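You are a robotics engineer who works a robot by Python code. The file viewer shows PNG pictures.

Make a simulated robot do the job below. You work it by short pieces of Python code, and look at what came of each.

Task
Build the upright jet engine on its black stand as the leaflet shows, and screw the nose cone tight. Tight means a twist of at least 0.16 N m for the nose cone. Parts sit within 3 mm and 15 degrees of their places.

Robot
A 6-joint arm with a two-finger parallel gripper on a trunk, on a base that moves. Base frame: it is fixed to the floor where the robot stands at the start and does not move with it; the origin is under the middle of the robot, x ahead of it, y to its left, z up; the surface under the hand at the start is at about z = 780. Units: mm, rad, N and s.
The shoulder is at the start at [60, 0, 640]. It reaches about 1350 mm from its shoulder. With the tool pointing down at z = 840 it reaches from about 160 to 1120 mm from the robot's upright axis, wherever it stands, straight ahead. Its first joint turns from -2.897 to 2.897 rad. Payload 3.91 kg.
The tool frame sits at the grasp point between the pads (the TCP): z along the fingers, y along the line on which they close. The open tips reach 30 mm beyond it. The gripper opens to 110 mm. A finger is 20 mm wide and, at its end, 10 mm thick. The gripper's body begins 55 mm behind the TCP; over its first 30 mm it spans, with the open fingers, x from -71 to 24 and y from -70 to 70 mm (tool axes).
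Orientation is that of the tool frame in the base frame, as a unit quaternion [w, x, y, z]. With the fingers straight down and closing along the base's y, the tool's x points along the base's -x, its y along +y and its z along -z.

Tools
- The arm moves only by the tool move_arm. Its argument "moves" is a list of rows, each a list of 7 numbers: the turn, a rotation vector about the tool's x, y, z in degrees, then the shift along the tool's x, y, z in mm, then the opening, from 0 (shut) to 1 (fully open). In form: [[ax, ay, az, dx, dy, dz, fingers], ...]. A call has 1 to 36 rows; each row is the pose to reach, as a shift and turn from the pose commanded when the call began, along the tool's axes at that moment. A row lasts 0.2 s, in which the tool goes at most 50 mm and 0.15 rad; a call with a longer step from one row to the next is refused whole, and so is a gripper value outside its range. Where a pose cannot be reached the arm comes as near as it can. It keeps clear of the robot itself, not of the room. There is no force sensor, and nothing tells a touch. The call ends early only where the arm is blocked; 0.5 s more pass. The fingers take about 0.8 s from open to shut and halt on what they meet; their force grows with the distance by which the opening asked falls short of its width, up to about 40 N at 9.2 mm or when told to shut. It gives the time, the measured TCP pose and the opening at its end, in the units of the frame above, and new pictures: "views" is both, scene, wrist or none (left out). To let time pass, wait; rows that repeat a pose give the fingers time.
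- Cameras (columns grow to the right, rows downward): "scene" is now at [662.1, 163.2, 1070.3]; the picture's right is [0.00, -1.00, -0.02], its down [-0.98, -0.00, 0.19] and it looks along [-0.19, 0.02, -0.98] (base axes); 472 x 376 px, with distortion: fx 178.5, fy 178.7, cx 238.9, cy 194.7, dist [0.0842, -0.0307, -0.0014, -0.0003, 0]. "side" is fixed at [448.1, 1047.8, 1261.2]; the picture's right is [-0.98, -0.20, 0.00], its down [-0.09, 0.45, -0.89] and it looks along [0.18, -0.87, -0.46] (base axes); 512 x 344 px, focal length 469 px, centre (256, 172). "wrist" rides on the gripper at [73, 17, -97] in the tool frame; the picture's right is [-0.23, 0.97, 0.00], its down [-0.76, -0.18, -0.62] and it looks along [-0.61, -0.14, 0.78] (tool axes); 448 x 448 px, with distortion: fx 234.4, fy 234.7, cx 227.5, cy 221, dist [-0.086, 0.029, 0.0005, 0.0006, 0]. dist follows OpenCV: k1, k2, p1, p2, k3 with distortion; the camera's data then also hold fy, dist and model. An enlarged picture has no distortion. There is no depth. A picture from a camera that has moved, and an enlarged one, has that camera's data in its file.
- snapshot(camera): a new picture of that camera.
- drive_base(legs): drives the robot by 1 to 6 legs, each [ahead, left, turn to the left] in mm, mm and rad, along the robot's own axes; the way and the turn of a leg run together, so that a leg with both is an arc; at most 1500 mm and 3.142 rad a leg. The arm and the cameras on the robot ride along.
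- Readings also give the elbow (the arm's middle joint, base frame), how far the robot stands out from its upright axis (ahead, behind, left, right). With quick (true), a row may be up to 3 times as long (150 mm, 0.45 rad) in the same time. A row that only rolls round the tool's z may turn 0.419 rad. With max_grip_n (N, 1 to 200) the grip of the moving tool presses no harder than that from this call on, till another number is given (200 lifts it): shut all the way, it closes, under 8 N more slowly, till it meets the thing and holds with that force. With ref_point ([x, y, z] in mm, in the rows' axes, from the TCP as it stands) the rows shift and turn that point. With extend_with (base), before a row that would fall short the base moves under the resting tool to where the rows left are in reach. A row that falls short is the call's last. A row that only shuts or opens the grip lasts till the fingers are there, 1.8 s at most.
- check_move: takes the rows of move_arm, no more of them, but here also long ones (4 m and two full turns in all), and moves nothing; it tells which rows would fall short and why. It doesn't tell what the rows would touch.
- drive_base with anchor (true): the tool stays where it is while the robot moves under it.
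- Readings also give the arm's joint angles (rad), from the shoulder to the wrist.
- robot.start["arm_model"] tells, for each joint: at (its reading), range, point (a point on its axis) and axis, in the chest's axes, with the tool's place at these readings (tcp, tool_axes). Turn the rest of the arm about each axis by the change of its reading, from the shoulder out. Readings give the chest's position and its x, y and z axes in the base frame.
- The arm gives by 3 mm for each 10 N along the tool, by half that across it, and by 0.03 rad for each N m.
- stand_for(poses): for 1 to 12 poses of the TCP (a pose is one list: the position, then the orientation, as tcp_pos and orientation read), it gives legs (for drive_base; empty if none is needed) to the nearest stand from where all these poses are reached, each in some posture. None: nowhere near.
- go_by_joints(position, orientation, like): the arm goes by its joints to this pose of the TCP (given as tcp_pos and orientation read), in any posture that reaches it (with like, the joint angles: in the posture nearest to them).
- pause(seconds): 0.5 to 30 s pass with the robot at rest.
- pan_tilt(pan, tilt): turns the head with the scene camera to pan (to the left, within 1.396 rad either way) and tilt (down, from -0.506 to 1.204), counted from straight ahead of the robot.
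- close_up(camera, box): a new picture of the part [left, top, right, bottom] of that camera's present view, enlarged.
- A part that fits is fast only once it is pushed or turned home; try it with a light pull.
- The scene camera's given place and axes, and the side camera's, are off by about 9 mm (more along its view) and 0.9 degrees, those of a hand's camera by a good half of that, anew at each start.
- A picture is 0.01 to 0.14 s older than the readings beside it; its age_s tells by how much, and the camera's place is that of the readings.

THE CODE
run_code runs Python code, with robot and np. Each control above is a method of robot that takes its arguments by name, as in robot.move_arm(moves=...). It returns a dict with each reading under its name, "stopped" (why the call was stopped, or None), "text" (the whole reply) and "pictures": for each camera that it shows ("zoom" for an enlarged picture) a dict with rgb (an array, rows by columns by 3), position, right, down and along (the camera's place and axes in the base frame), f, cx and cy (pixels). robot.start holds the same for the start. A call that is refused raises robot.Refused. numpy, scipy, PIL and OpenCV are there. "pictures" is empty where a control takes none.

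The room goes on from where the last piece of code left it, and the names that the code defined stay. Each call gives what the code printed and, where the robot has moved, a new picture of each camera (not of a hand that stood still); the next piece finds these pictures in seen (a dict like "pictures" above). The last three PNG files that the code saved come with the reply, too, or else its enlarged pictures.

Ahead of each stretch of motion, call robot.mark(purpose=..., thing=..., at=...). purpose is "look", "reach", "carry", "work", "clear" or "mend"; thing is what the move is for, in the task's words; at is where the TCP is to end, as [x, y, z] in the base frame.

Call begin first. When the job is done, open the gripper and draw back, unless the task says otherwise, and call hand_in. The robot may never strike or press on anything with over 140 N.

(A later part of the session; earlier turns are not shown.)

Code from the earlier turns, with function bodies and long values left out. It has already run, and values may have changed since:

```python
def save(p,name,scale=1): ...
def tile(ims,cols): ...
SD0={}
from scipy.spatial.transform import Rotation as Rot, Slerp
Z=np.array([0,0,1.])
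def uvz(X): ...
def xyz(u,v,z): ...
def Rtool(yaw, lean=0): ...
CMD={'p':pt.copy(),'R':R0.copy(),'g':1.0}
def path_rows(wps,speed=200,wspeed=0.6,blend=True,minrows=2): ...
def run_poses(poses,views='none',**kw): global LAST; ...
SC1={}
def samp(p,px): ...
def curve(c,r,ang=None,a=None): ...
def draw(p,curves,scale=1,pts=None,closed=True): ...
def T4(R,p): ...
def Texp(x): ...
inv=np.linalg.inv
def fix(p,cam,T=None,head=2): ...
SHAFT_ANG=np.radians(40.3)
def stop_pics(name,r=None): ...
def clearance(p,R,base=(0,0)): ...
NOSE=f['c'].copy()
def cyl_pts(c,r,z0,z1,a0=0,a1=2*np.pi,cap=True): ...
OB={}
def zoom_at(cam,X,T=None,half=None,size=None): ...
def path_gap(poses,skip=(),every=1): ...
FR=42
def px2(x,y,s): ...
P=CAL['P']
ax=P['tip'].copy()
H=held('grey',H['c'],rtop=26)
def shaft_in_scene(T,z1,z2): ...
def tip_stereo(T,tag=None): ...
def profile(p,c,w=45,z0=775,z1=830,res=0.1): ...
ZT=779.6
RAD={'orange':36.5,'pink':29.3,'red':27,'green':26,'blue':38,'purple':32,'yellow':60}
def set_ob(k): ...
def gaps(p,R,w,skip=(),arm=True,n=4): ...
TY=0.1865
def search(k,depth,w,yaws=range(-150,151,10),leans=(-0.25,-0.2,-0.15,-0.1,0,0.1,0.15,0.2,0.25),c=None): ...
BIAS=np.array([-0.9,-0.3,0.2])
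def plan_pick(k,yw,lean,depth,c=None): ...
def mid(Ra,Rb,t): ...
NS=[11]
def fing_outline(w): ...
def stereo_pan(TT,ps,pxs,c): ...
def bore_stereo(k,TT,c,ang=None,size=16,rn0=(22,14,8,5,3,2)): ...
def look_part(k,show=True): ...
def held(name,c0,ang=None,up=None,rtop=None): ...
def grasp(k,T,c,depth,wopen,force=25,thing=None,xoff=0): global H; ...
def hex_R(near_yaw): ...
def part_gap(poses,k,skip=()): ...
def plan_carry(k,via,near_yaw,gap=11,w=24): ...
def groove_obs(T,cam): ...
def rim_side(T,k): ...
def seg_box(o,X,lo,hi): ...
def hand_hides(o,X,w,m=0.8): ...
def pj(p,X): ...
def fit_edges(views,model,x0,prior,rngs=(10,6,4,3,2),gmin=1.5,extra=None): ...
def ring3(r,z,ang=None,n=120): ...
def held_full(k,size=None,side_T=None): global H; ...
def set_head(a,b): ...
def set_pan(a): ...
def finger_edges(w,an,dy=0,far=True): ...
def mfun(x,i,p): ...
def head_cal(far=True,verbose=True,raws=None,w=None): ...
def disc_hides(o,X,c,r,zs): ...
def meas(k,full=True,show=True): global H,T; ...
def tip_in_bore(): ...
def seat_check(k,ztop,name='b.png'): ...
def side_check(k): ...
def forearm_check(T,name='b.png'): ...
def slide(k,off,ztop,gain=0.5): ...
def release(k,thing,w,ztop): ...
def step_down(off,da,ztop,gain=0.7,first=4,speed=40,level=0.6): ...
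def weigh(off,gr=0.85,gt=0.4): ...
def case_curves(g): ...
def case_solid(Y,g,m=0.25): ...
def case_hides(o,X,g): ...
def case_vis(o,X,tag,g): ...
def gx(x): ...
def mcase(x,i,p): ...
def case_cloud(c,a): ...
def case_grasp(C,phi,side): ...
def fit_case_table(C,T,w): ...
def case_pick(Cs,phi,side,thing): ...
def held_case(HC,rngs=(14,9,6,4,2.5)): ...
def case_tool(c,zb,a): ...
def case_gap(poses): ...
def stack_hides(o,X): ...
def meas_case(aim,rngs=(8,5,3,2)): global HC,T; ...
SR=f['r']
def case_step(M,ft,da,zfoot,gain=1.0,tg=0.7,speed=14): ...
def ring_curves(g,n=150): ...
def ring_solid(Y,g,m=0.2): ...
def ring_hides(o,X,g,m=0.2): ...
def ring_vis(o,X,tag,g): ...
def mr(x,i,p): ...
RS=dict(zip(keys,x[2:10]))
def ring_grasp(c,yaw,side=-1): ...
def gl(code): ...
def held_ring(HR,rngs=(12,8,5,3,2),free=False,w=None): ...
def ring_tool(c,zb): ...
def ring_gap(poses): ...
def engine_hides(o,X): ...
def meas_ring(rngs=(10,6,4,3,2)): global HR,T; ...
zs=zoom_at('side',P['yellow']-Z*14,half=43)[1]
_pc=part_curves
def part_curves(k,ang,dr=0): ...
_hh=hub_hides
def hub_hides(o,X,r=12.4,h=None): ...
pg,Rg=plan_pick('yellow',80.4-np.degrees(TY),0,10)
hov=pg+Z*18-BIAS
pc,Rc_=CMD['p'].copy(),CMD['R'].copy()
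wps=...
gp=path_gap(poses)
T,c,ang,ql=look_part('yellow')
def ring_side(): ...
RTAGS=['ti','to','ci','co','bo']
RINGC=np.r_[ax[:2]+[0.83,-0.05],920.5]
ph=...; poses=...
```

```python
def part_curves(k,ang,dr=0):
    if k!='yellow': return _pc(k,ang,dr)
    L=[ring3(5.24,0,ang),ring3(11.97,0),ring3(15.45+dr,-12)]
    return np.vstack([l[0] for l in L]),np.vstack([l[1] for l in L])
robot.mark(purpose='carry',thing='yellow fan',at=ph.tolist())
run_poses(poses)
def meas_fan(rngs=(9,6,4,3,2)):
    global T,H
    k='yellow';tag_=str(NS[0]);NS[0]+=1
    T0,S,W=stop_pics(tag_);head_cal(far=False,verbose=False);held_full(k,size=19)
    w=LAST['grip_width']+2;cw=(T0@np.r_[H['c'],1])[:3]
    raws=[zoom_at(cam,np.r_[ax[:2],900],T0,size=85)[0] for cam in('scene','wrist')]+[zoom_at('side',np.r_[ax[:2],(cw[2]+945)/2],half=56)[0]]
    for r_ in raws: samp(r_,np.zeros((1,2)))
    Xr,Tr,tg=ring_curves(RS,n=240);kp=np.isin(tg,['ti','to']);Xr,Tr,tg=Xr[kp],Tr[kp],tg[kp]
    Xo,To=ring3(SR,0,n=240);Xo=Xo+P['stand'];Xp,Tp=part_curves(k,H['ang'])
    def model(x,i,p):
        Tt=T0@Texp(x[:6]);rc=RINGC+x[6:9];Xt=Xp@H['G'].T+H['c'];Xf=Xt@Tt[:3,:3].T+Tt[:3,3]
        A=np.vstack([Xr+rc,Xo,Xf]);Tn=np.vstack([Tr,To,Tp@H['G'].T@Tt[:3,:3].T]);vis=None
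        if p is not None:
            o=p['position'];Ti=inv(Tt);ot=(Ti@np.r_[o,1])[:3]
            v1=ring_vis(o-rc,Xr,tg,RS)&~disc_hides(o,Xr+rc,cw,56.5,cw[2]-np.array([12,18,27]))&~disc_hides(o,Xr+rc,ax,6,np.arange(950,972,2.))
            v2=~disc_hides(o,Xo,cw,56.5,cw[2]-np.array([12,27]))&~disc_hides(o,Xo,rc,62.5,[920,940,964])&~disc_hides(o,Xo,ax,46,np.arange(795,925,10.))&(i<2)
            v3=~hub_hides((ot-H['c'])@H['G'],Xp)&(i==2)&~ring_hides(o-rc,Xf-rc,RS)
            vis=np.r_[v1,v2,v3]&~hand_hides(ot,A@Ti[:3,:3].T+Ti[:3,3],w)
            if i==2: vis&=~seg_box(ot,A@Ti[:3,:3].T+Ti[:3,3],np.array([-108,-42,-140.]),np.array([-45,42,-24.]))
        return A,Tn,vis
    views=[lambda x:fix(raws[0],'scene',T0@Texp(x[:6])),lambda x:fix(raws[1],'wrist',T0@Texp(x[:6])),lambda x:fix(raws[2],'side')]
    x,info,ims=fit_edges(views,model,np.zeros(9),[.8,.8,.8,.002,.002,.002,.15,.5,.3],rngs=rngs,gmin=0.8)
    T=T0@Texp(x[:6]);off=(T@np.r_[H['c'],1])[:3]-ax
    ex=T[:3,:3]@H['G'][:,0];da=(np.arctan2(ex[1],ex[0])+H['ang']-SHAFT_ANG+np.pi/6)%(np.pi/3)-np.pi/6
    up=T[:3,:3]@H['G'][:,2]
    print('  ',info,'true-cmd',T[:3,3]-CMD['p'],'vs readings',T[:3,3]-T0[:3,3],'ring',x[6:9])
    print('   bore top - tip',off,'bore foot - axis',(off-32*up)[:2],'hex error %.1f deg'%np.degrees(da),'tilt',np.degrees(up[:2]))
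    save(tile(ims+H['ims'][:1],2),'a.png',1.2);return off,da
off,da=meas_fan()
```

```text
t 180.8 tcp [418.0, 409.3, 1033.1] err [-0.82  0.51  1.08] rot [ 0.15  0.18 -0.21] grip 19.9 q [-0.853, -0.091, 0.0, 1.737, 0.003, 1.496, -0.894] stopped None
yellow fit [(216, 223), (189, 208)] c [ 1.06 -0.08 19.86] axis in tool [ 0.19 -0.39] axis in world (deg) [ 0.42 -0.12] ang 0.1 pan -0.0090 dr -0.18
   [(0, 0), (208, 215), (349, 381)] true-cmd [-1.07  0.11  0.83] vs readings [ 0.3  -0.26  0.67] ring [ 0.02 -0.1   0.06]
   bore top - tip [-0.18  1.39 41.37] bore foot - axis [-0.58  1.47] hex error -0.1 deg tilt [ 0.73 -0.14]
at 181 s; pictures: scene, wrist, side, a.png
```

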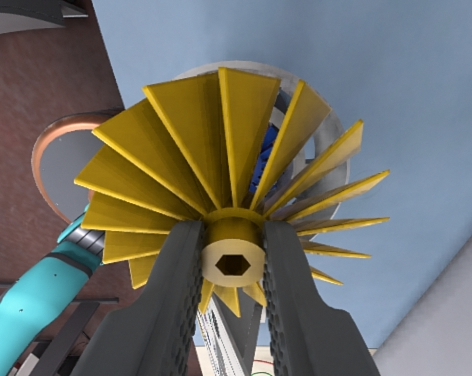

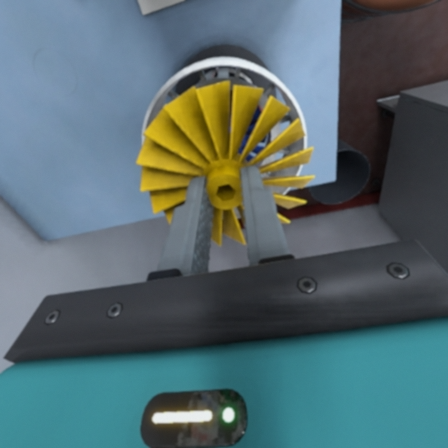

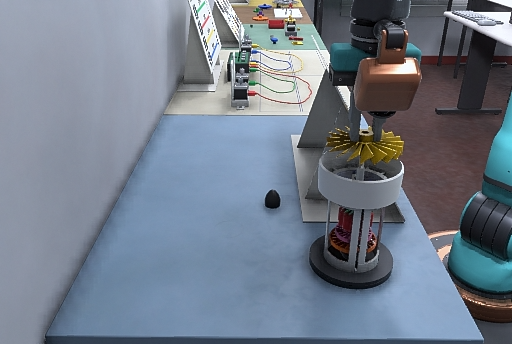

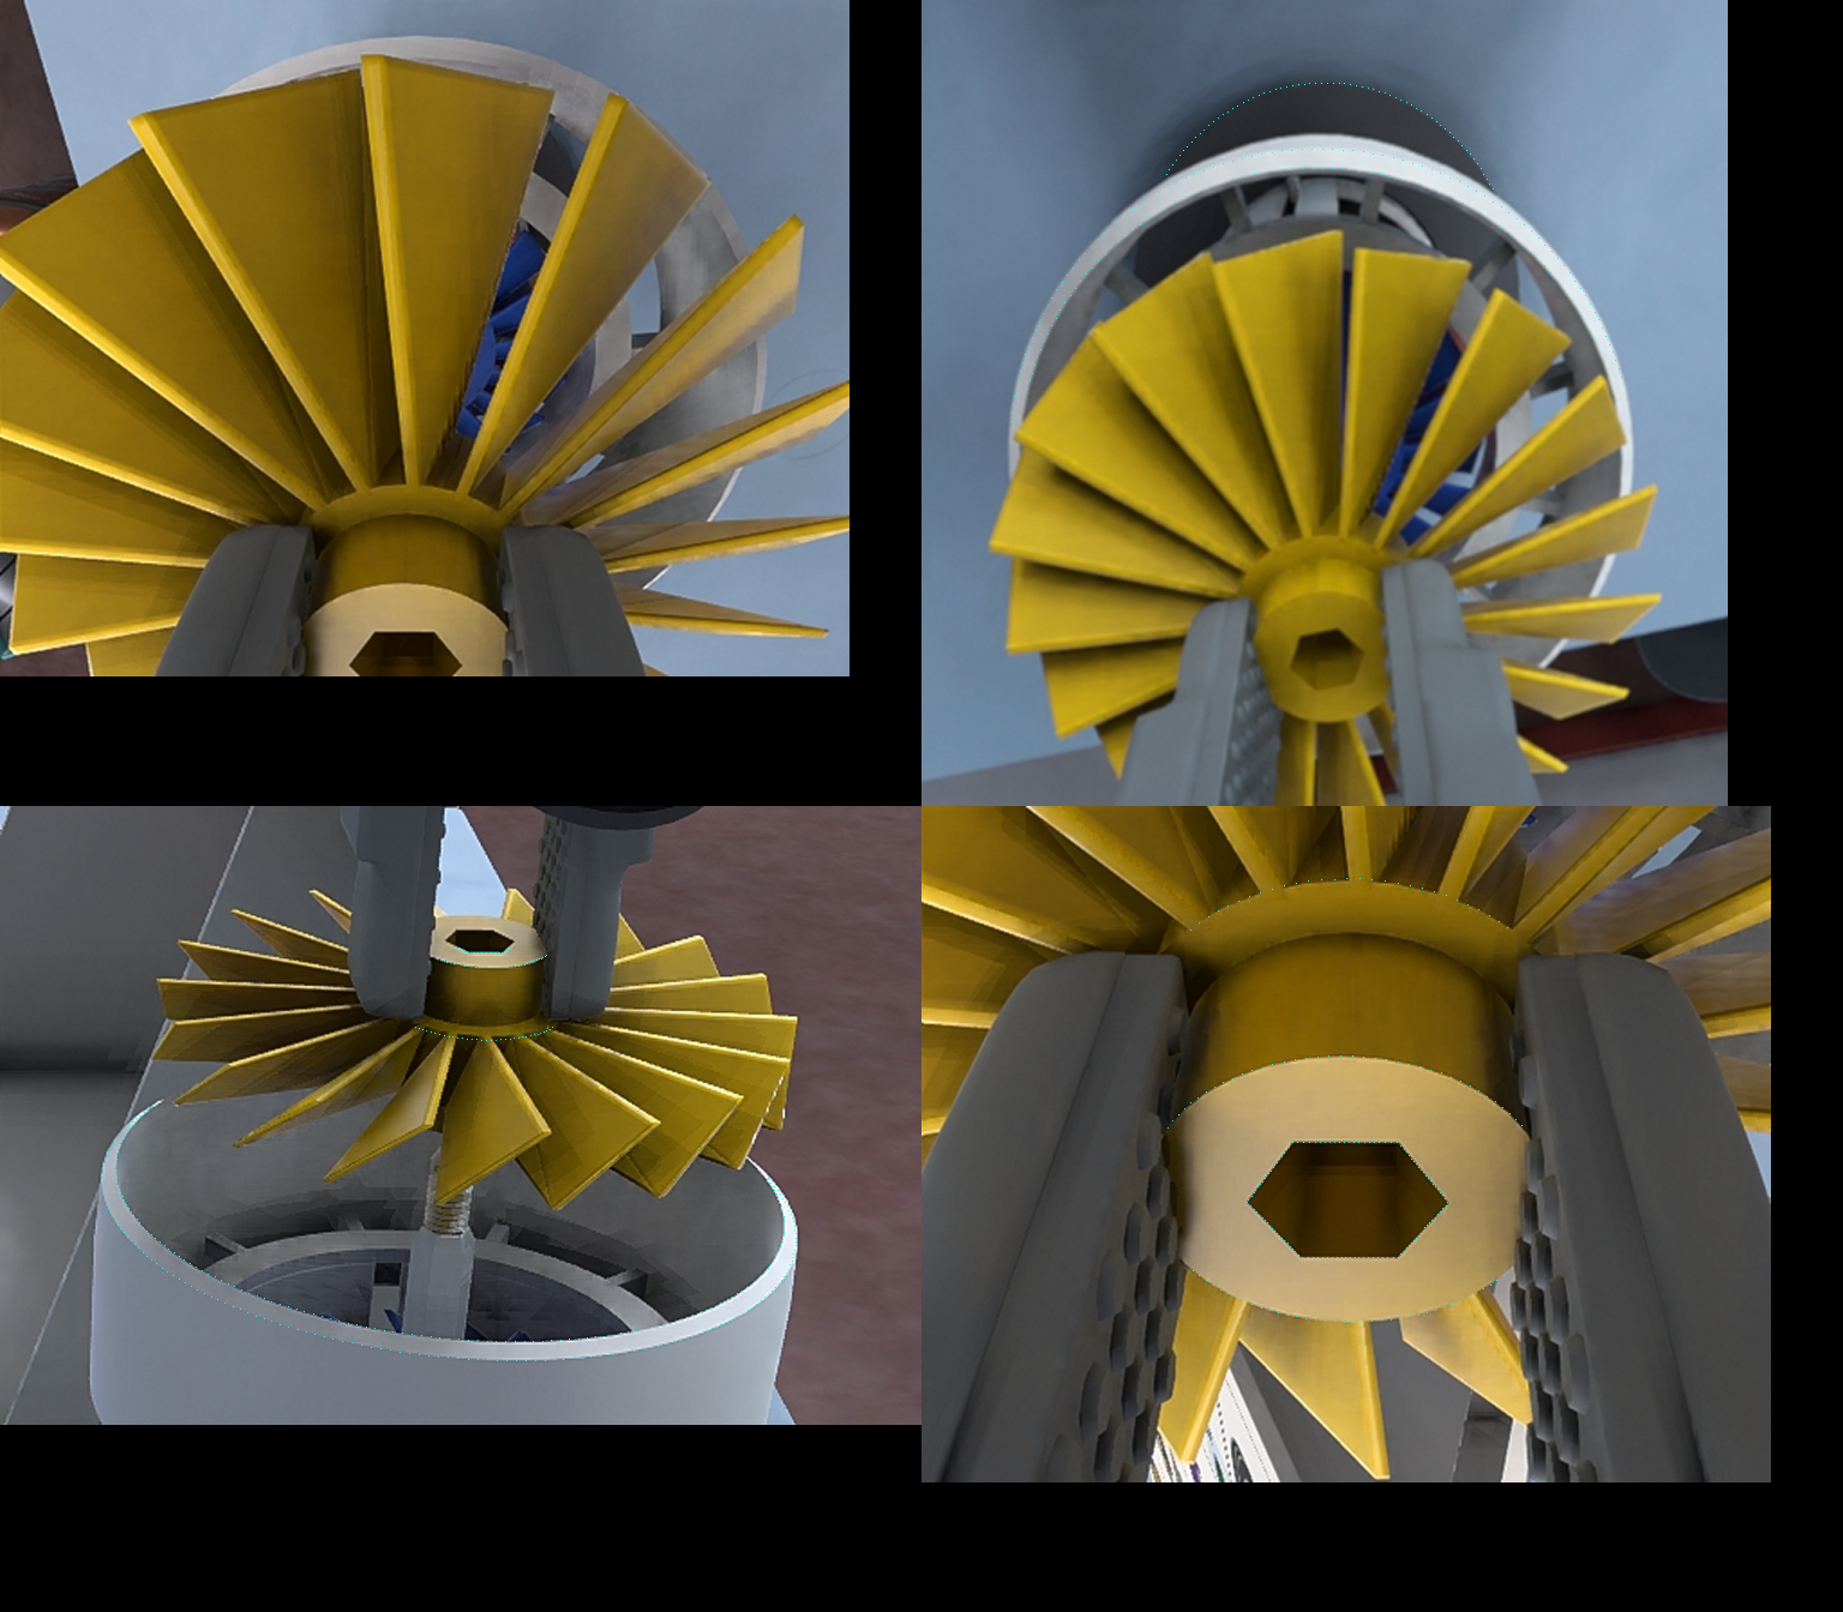

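```python
robot.mark(purpose='carry',thing='yellow fan',at=(CMD['p']-Z*20).tolist())
step_down(weigh(off,.8,.35),da,21,gain=1,level=2)
off,da=meas_fan()
```

```text
t 182.4 tcp [417.0, 408.0, 1011.8] err [-1.61  0.    0.15] rot [-0.01  0.16 -0.21] grip 19.9 q [-0.852, -0.094, 0.0, 1.778, 0.002, 1.459, -0.895] stopped None
yellow fit [(200, 217), (203, 212)] c [ 1.04 -0.09 19.89] axis in tool [ 0.18 -0.42] axis in world (deg) [ 0.45 -0.1 ] ang 0.1 pan -0.0090 dr 0.02
   [(37, 42), (226, 247), (278, 304)] true-cmd [-1.87 -1.16  1.15] vs readings [ 0.08 -1.04  1.14] ring [-0.03 -0.11  0.03]
   bore top - tip [-1.19 -0.68 21.29] bore foot - axis [-1.62 -0.64] hex error -0.0 deg tilt [ 0.76 -0.09]
at 182 s; pictures: scene, wrist, side, a.png
```

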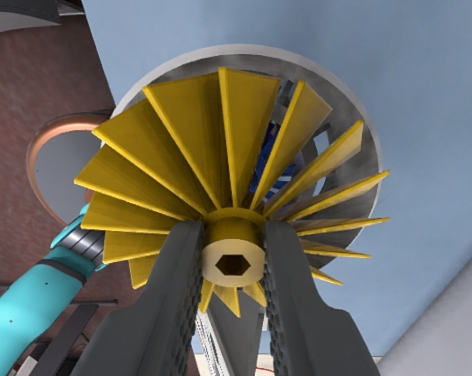

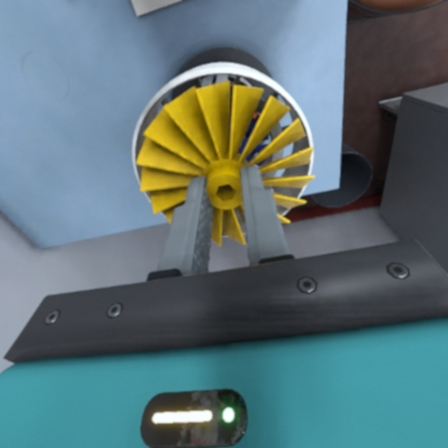

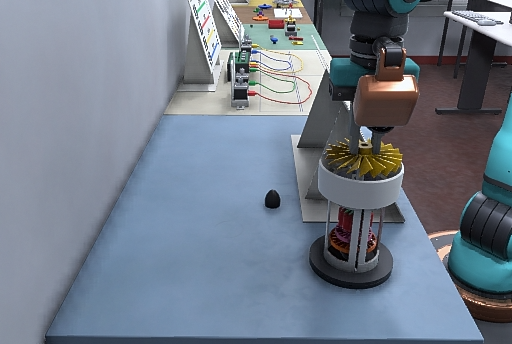

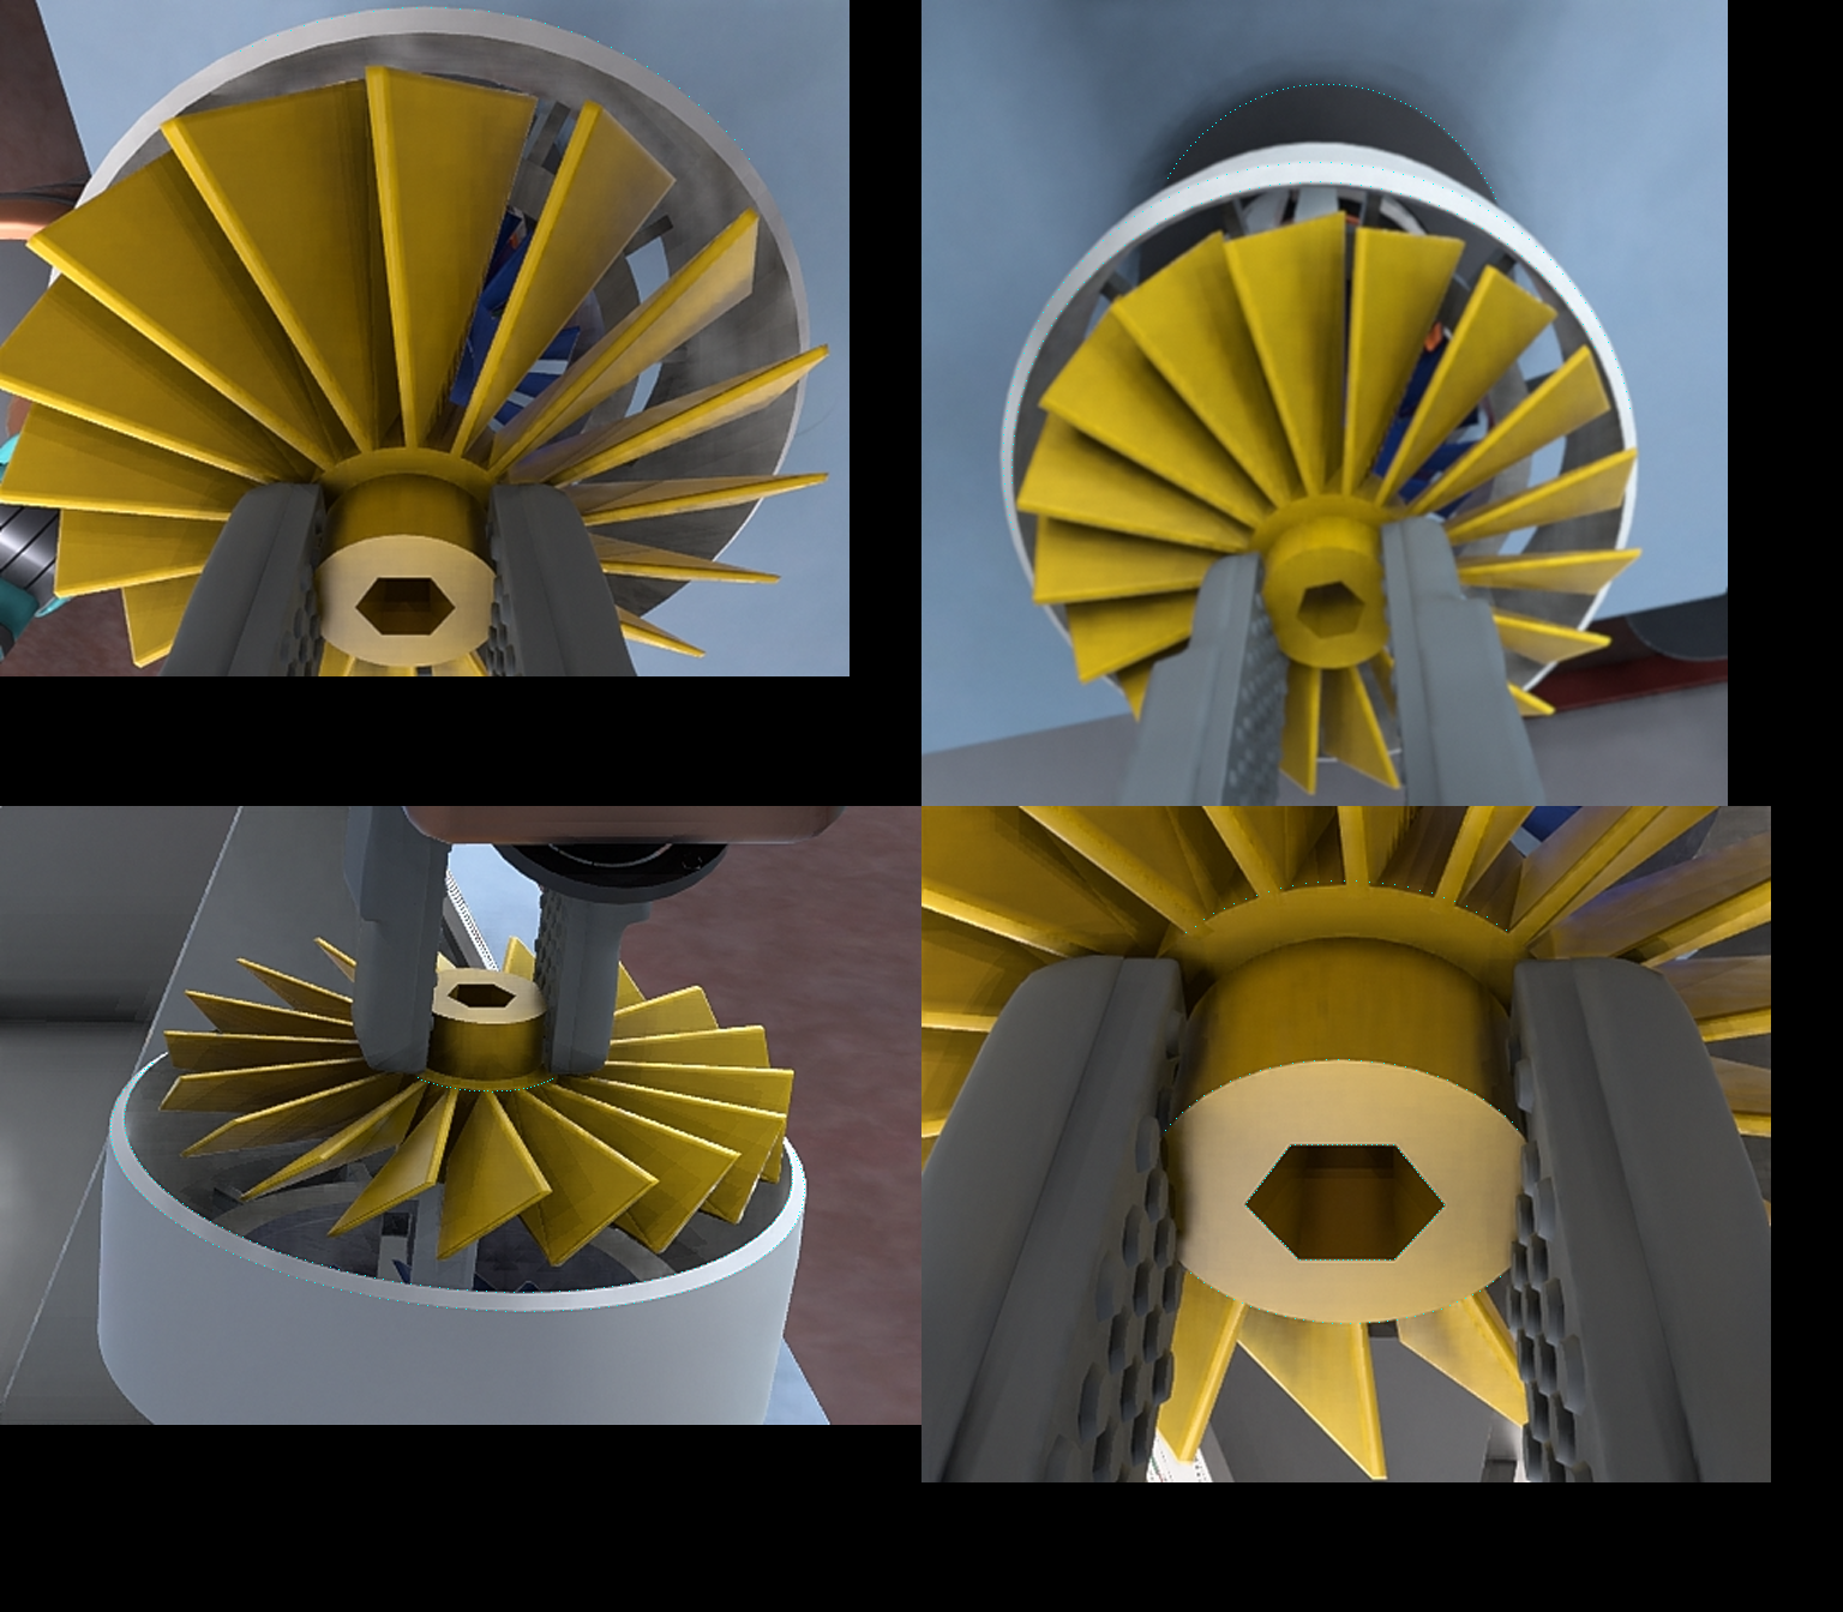

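```python
robot.mark(purpose='carry',thing='yellow fan',at=(CMD['p']-Z*33).tolist())
r,mv=slide('yellow',weigh(off,.7,.4),-11.4,gain=1)
T,S,W=stop_pics('fanlow');print((T@np.r_[H['c'],1])[:3]-ax)
zs=zoom_at('side',np.r_[ax[:2],958],half=43)[1];save(zs['rgb'],'b.png',2)
```

```text
t 184.2 tcp [418.9, 408.2, 980.4] err [-0.44 -0.36  1.44] rot [ 0.13  0.34 -0.21] grip 19.9 q [-0.85, -0.089, 0.0, 1.831, 0.003, 1.398, -0.897] stopped None
yellow fit [(166, 201), (175, 197)] c [ 1.07 -0.06 19.9 ] axis in tool [ 0.17 -0.41] axis in world (deg) [ 0.43 -0.1 ] ang 0.3 pan -0.0091 dr -0.02
moved in the grip [0.02 0.02 0.01]
[ -0.35   0.59 -11.96]
at 184 s; pictures: scene, wrist, side, b.png
```

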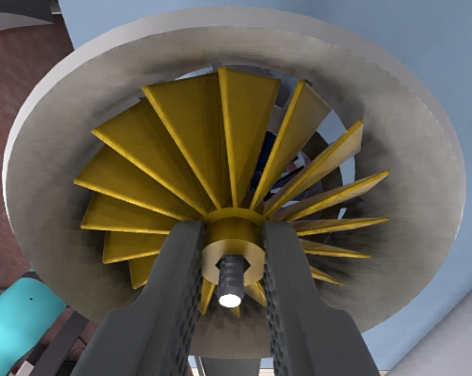

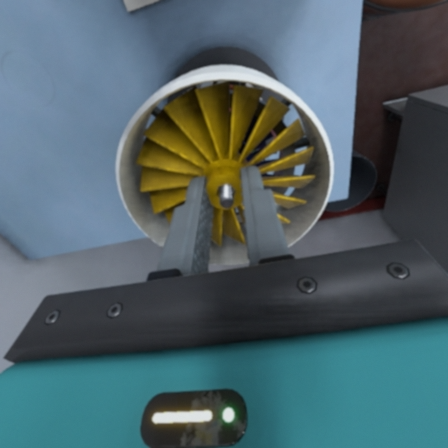

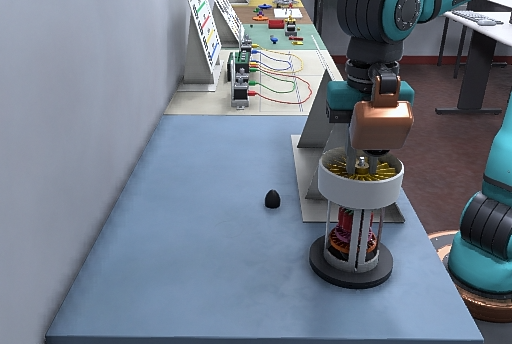

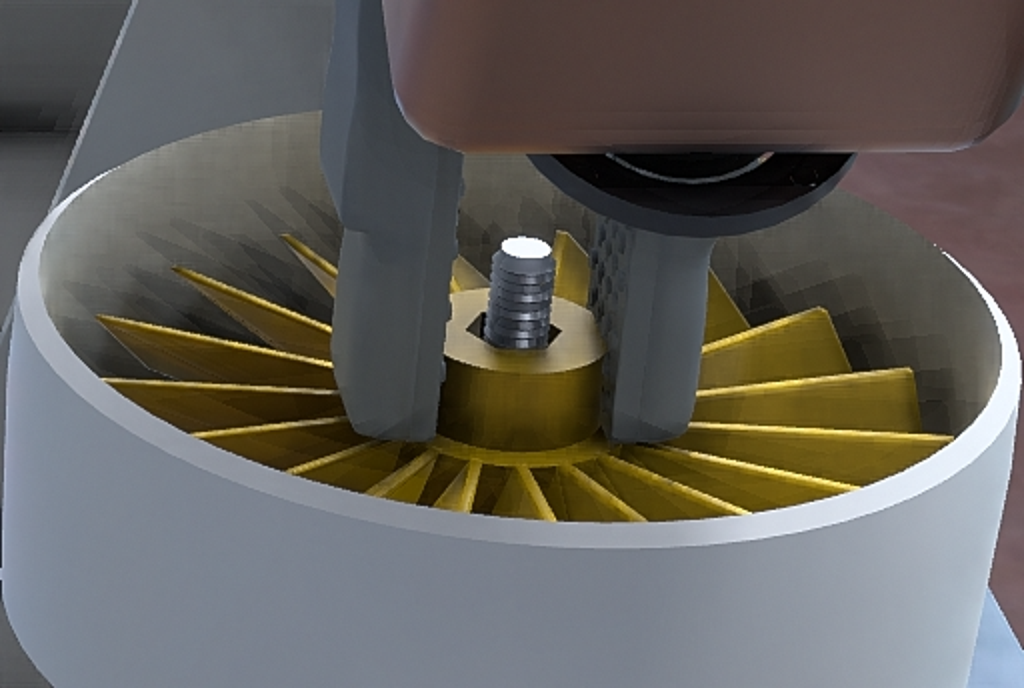

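```python
robot.mark(purpose='clear',thing='yellow fan',at=CMD['p'].tolist())
run_poses([(CMD['p'],CMD['R'],40/110)])
ztopfan=seat_check('yellow',959.5)
print(NOSE)
zn=zoom_at('side',np.r_[NOSE[:2],797],half=43)[1]
save(profile(zn,NOSE,w=25,z0=772,z1=825,res=0.06),'a.png') if True else None
print([k for k in SC1],[k for k in SD0])
```

```text
t 184.7 tcp [419.3, 407.9, 980.0] err [-0.04 -0.66  1.04] rot [ 0.13  0.34 -0.21] grip 40.3 q [-0.85, -0.087, 0.0, 1.833, 0.003, 1.398, -0.899] stopped None
yellow top at 959.3 (expected 959.5), sideways 0.1 [(188, 205)]
[574.26 251.52 780.6 ]
['grey', 'pink', 'red', 'blue', 'yellow', 'nose', 'ring', 'tip', 'caseB', 'purple', 'green', 'stand'] ['grey', 'orange', 'pink', 'red', 'green', 'blue', 'yellow', 'purple', 'ring', 'caseA', 'caseB', 'tip', 'stand', 'nose', 'BL', 'TR', 'tabR', 'tabL', 'plate', 'TL']
at 185 s; pictures: scene, wrist, side, b.png, a.png
```

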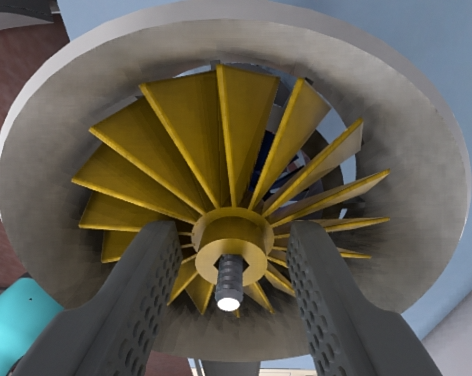

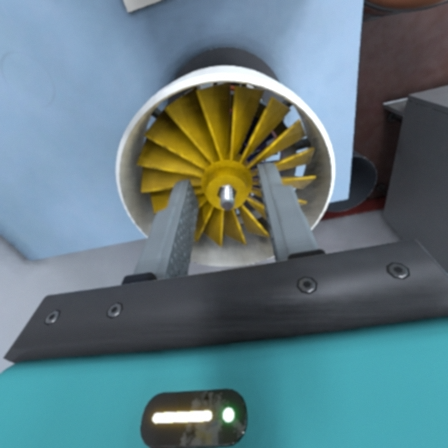

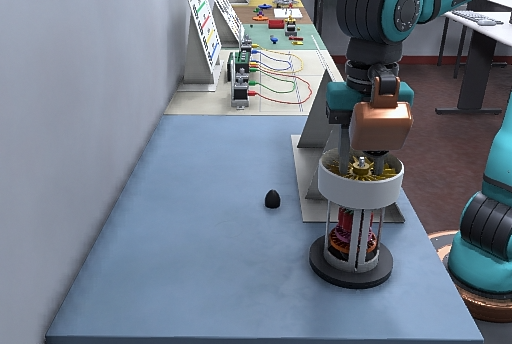

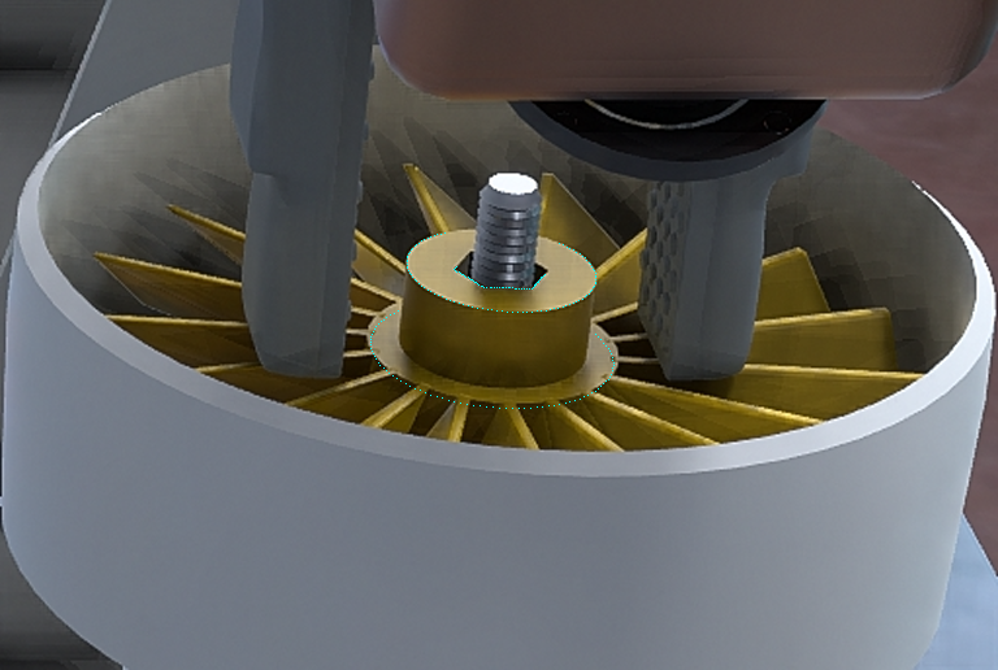

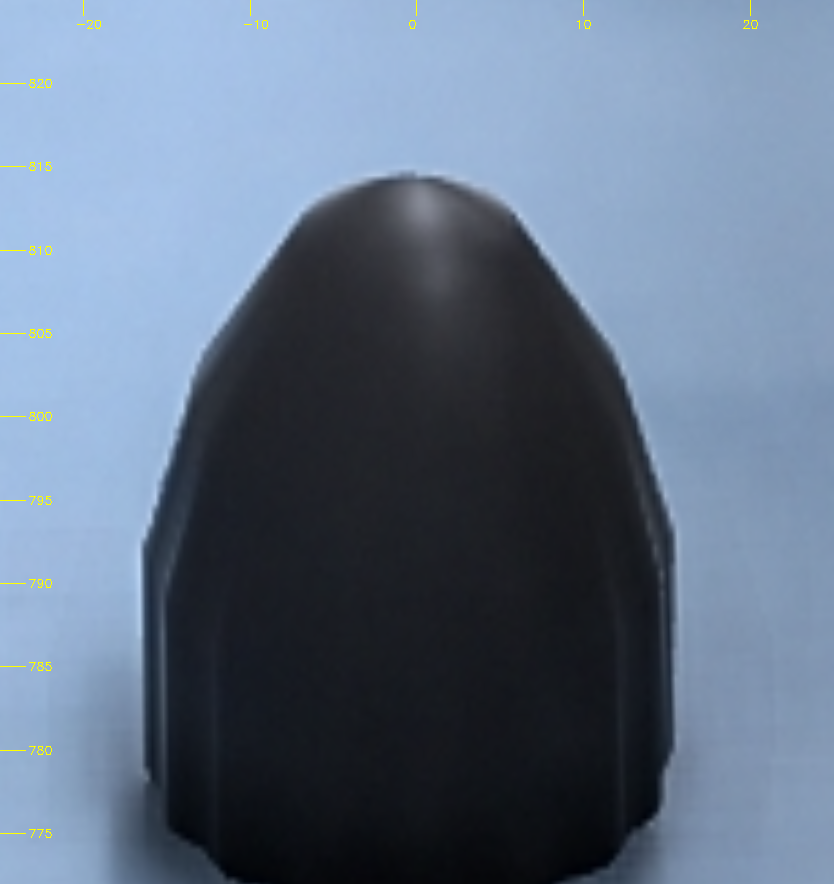

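```python
NOSE=np.array([574.26,251.52,ZT])
OB['fan']=np.vstack([cyl_pts(ax,55,932,947.3),cyl_pts(ax,12,947,959.3)]);OB.pop('yellow',None)
gx_,gy_=np.meshgrid(np.arange(560,800,6.),np.arange(20,260,6.));OB['table']=np.array([xyz(u,v,ZT) for u,v in zip(gx_.ravel(),gy_.ravel())])
def nose_pose(c,yaw,lean,zc=4.5,xc=-5):
    """the cone's axis crosses the pads' lower edge at tool x = xc, zc above its foot"""
    R=Rtool(yaw,lean);return c+Z*zc-R@np.array([xc,0,30.]),R
for l in (-0.3,-0.35,-0.4,-0.45,-0.5):
  for yw in (-10,0,10,20,30):
    p,R=nose_pose(NOSE,TY+np.radians(yw),l,zc=2.2+5*np.sin(-l));g=gaps(p,R,44,skip=('nose',),n=5);print(l,yw,g)
print('base shifts, upright / lean -0.2')
for b in [(0,0),(60,0),(120,0),(0,300),(100,300)]:
    print(b,[round(clearance(*nose_pose(NOSE,TY,l),base=b)[0]-FR,1) for l in(0,-.2,-.3)])
print({k:v for k,v in LAST.items() if k not in('pictures','text')})
print('spin');
for yw in range(-120,220,15):
    print(yw,gaps(np.r_[ax[:2],991],Rtool(np.radians(yw)),42,skip=('shaft','fan'),n=2))
```

```text
-0.3 -10 {'leaflet/forearm': 1.9, 'table/finger': 2.3, 'leaflet/finger': 38.9, 'table/head': 41.0, 'leaflet/wcam': 60.4}
-0.3 0 {'leaflet/forearm': 2.4, 'table/finger': 3.0, 'table/head': 41.0, 'leaflet/finger': 43.4, 'leaflet/wcam': 53.4}
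-0.3 10 {'leaflet/forearm': 2.2, 'table/finger': 2.3, 'table/head': 41.0, 'leaflet/wcam': 47.4, 'leaflet/finger': 47.5}
-0.3 20 {'leaflet/forearm': 1.1, 'table/finger': 2.2, 'table/head': 41.0, 'leaflet/wcam': 42.8, 'leaflet/finger': 52.0}
-0.3 30 {'leaflet/forearm': -0.7, 'table/finger': 2.4, 'leaflet/wcam': 40.1, 'table/head': 41.0, 'leaflet/finger': 47.7}
-0.35 -10 {'table/finger': 2.3, 'leaflet/forearm': 4.4, 'table/head': 37.2, 'leaflet/finger': 39.3, 'leaflet/wcam': 66.1}
-0.35 0 {'table/finger': 3.0, 'leaflet/forearm': 5.0, 'table/head': 37.3, 'leaflet/finger': 43.8, 'leaflet/wcam': 60.1}
-0.35 10 {'table/finger': 2.3, 'leaflet/forearm': 4.7, 'table/head': 37.2, 'leaflet/finger': 47.9, 'leaflet/wcam': 54.9}
-0.35 20 {'table/finger': 2.2, 'leaflet/forearm': 3.4, 'table/head': 37.2, 'leaflet/wcam': 50.7, 'leaflet/finger': 52.3}
-0.35 30 {'leaflet/forearm': 1.3, 'table/finger': 2.5, 'table/head': 37.2, 'leaflet/wcam': 47.8, 'leaflet/finger': 48.1}
-0.4 -10 {'table/finger': 2.3, 'leaflet/forearm': 6.5, 'table/head': 33.3, 'leaflet/finger': 39.7, 'leaflet/wcam': 72.1}
-0.4 0 {'table/finger': 3.1, 'leaflet/forearm': 7.1, 'table/head': 33.3, 'leaflet/finger': 44.2, 'leaflet/wcam': 67.0}
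-0.4 10 {'table/finger': 2.3, 'leaflet/forearm': 6.7, 'table/head': 33.3, 'leaflet/finger': 48.3, 'leaflet/wcam': 62.4}
-0.4 20 {'table/finger': 2.3, 'leaflet/forearm': 5.3, 'table/head': 33.3, 'leaflet/finger': 52.6, 'leaflet/wcam': 58.6}
-0.4 30 {'table/finger': 2.5, 'leaflet/forearm': 2.9, 'table/head': 33.3, 'leaflet/finger': 48.5, 'leaflet/wcam': 55.6}
-0.45 -10 {'table/finger': 2.4, 'leaflet/forearm': 8.2, 'table/head': 29.3, 'leaflet/finger': 40.1, 'table/body': 72.6}
-0.45 0 {'table/finger': 3.2, 'leaflet/forearm': 8.8, 'table/head': 29.3, 'leaflet/finger': 44.6, 'table/body': 72.6}
-0.45 10 {'table/finger': 2.3, 'leaflet/forearm': 8.4, 'table/head': 29.3, 'leaflet/finger': 48.7, 'leaflet/wcam': 70.0}
-0.45 20 {'table/finger': 2.3, 'leaflet/forearm': 6.8, 'table/head': 29.3, 'leaflet/finger': 53.0, 'leaflet/wcam': 66.4}
-0.45 30 {'table/finger': 2.6, 'leaflet/forearm': 4.1, 'table/head': 29.3, 'leaflet/finger': 48.9, 'leaflet/wcam': 63.3}
-0.5 -10 {'table/finger': 2.4, 'leaflet/forearm': 9.5, 'table/head': 25.2, 'leaflet/finger': 40.7, 'table/body': 70.1}
-0.5 0 {'table/finger': 3.3, 'leaflet/forearm': 10.1, 'table/head': 25.3, 'leaflet/finger': 45.1, 'table/body': 70.1}
-0.5 10 {'table/finger': 2.4, 'leaflet/forearm': 9.6, 'table/head': 25.2, 'leaflet/finger': 49.2, 'table/body': 70.1}
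-0.5 20 {'table/finger': 2.3, 'leaflet/forearm': 7.9, 'table/head': 25.3, 'leaflet/finger': 53.5, 'table/body': 70.1}
-0.5 30 {'table/finger': 2.6, 'leaflet/forearm': 5.0, 'table/head': 25.2, 'leaflet/finger': 49.4, 'table/body': 70.1}
base shifts, upright / lean -0.2
(0, 0) [-21.2, -3.2, 2.9]
(60, 0) [-20.3, -0.8, 6.3]
(120, 0) [-20.3, 0.3, 8.2]
(0, 300) [-21.3, -3.4, 2.6]
(100, 300) [-20.2, -0.1, 7.6]
{'stopped': None, 't': 184.7, 'tcp_pos': [419.3, 407.9, 980.0], 'orientation': [0.001, 0.766, -0.643, -0.003], 'grip_width': 40.3, 'joint angles': [-0.85, -0.087, 0.0, 1.833, 0.003, 1.398, -0.899], 'elbow': [55.5, -4.0, 1234.3], "joints allow a turn about the tool's z of": [3.84, -2.094], 'robot x, y, heading': [-1.3, 2.2, -0.002], 'stands out': [483.0, 305.0, 522.0, 305.0], 'chest position': [60.8, 1.1, 638.7], 'chest axes': [[1.0, -0.0001, -0.002], [0.0001, 1.0, -0.0013], [0.002, 0.0013, 1.0]], 'head pan, tilt': [0.009, 0.527]}
spin
-120 {'ring/finger': 25.6, 'A/finger': 33.5}
-105 {'ring/finger': 25.6, 'A/finger': 33.5}
-90 {'leaflet/head': 24.4, 'ring/finger': 25.6}
-75 {'ring/finger': 25.6, 'leaflet/head': 29.1}
-60 {'ring/finger': 25.6, 'leaflet/head': 30.1}
-45 {'leaflet/head': 24.4, 'ring/finger': 25.6}
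-30 {'ring/finger': 25.6, 'A/finger': 33.5}
-15 {'ring/finger': 25.6, 'B/finger': 33.5}
0 {'ring/finger': 25.6, 'B/finger': 33.5}
15 {'ring/finger': 25.6, 'B/finger': 33.5}
30 {'ring/finger': 25.6, 'A/finger': 33.5}
45 {'ring/finger': 25.6, 'A/finger': 33.5}
60 {'ring/finger': 25.6, 'A/finger': 33.5}
75 {'ring/finger': 25.6, 'A/finger': 33.5}
90 {'ring/finger': 25.6, 'A/finger': 33.5}
105 {'ring/finger': 25.6, 'A/finger': 33.5}
120 {'ring/finger': 25.6, 'A/finger': 33.5}
135 {'ring/finger': 25.6, 'A/finger': 33.5}
150 {'ring/finger': 25.6, 'A/finger': 33.5}
165 {'ring/finger': 25.6, 'B/finger': 33.5}
180 {'ring/finger': 25.6, 'B/finger': 33.5}
195 {'ring/finger': 25.6, 'B/finger': 33.5}
210 {'ring/finger': 25.6, 'A/finger': 33.5}
at 185 s; pictures: none, as the robot has not moved
```

```python
LN=-0.42
pg,Rg=nose_pose(NOSE,TY,LN,zc=2.4+5*np.sin(-LN));hov=pg+Z*22-BIAS
pc,Rc_=CMD['p'].copy(),CMD['R'].copy()
wps=[(pc+Z*45,Rc_,42/110,130),(xyz(600,290,1030),mid(Rc_,Rg,.35),46/110),(xyz(660,190,950),mid(Rc_,Rg,.85),48/110),(hov+xyz(8,0,35),Rg,48/110,160),(hov,Rg,48/110,70)]
poses=path_rows(wps,220,0.65);gp=path_gap(poses);print(len(poses),gp)
assert all(v[0]>4 for k,v in gp[0:] if not k.startswith('fan/'))
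robot.mark(purpose='reach',thing='nose cone',at=hov.tolist())
run_poses(poses)
head_cal();T,S,W=stop_pics('nose0');forearm_check(T)
NP=[zoom_at(cam,NOSE+Z*15,T,size=26)[1] for cam in('scene','wrist')]
save(tile([draw(p,[curve(NOSE,16),curve(NOSE+Z*12.5,16)],2) for p in NP],2),'a.png')
```

```text
21 [('fan/finger', (6.6, 0)), ('nose/finger', (7.9, 19)), ('shaft/finger', (12.7, 1)), ('leaflet/forearm', (20.6, 20)), ('ring/finger', (21.2, 0))]
t 189.3 tcp [581.6, 251.1, 834.4] err [-1.09 -2.14 -0.87] rot [ 0.19 -0.05  0.07] grip 48.1 q [-0.419, 0.162, 0.0, 1.848, 0.096, 1.536, 0.206] stopped None
head pan 0.0004 tilt -0.0003 dy 0.50 [(40, 40), (40, 40)]
forearm gap 19.700000000000003
at 189 s; pictures: scene, wrist, side, b.png, a.png
```

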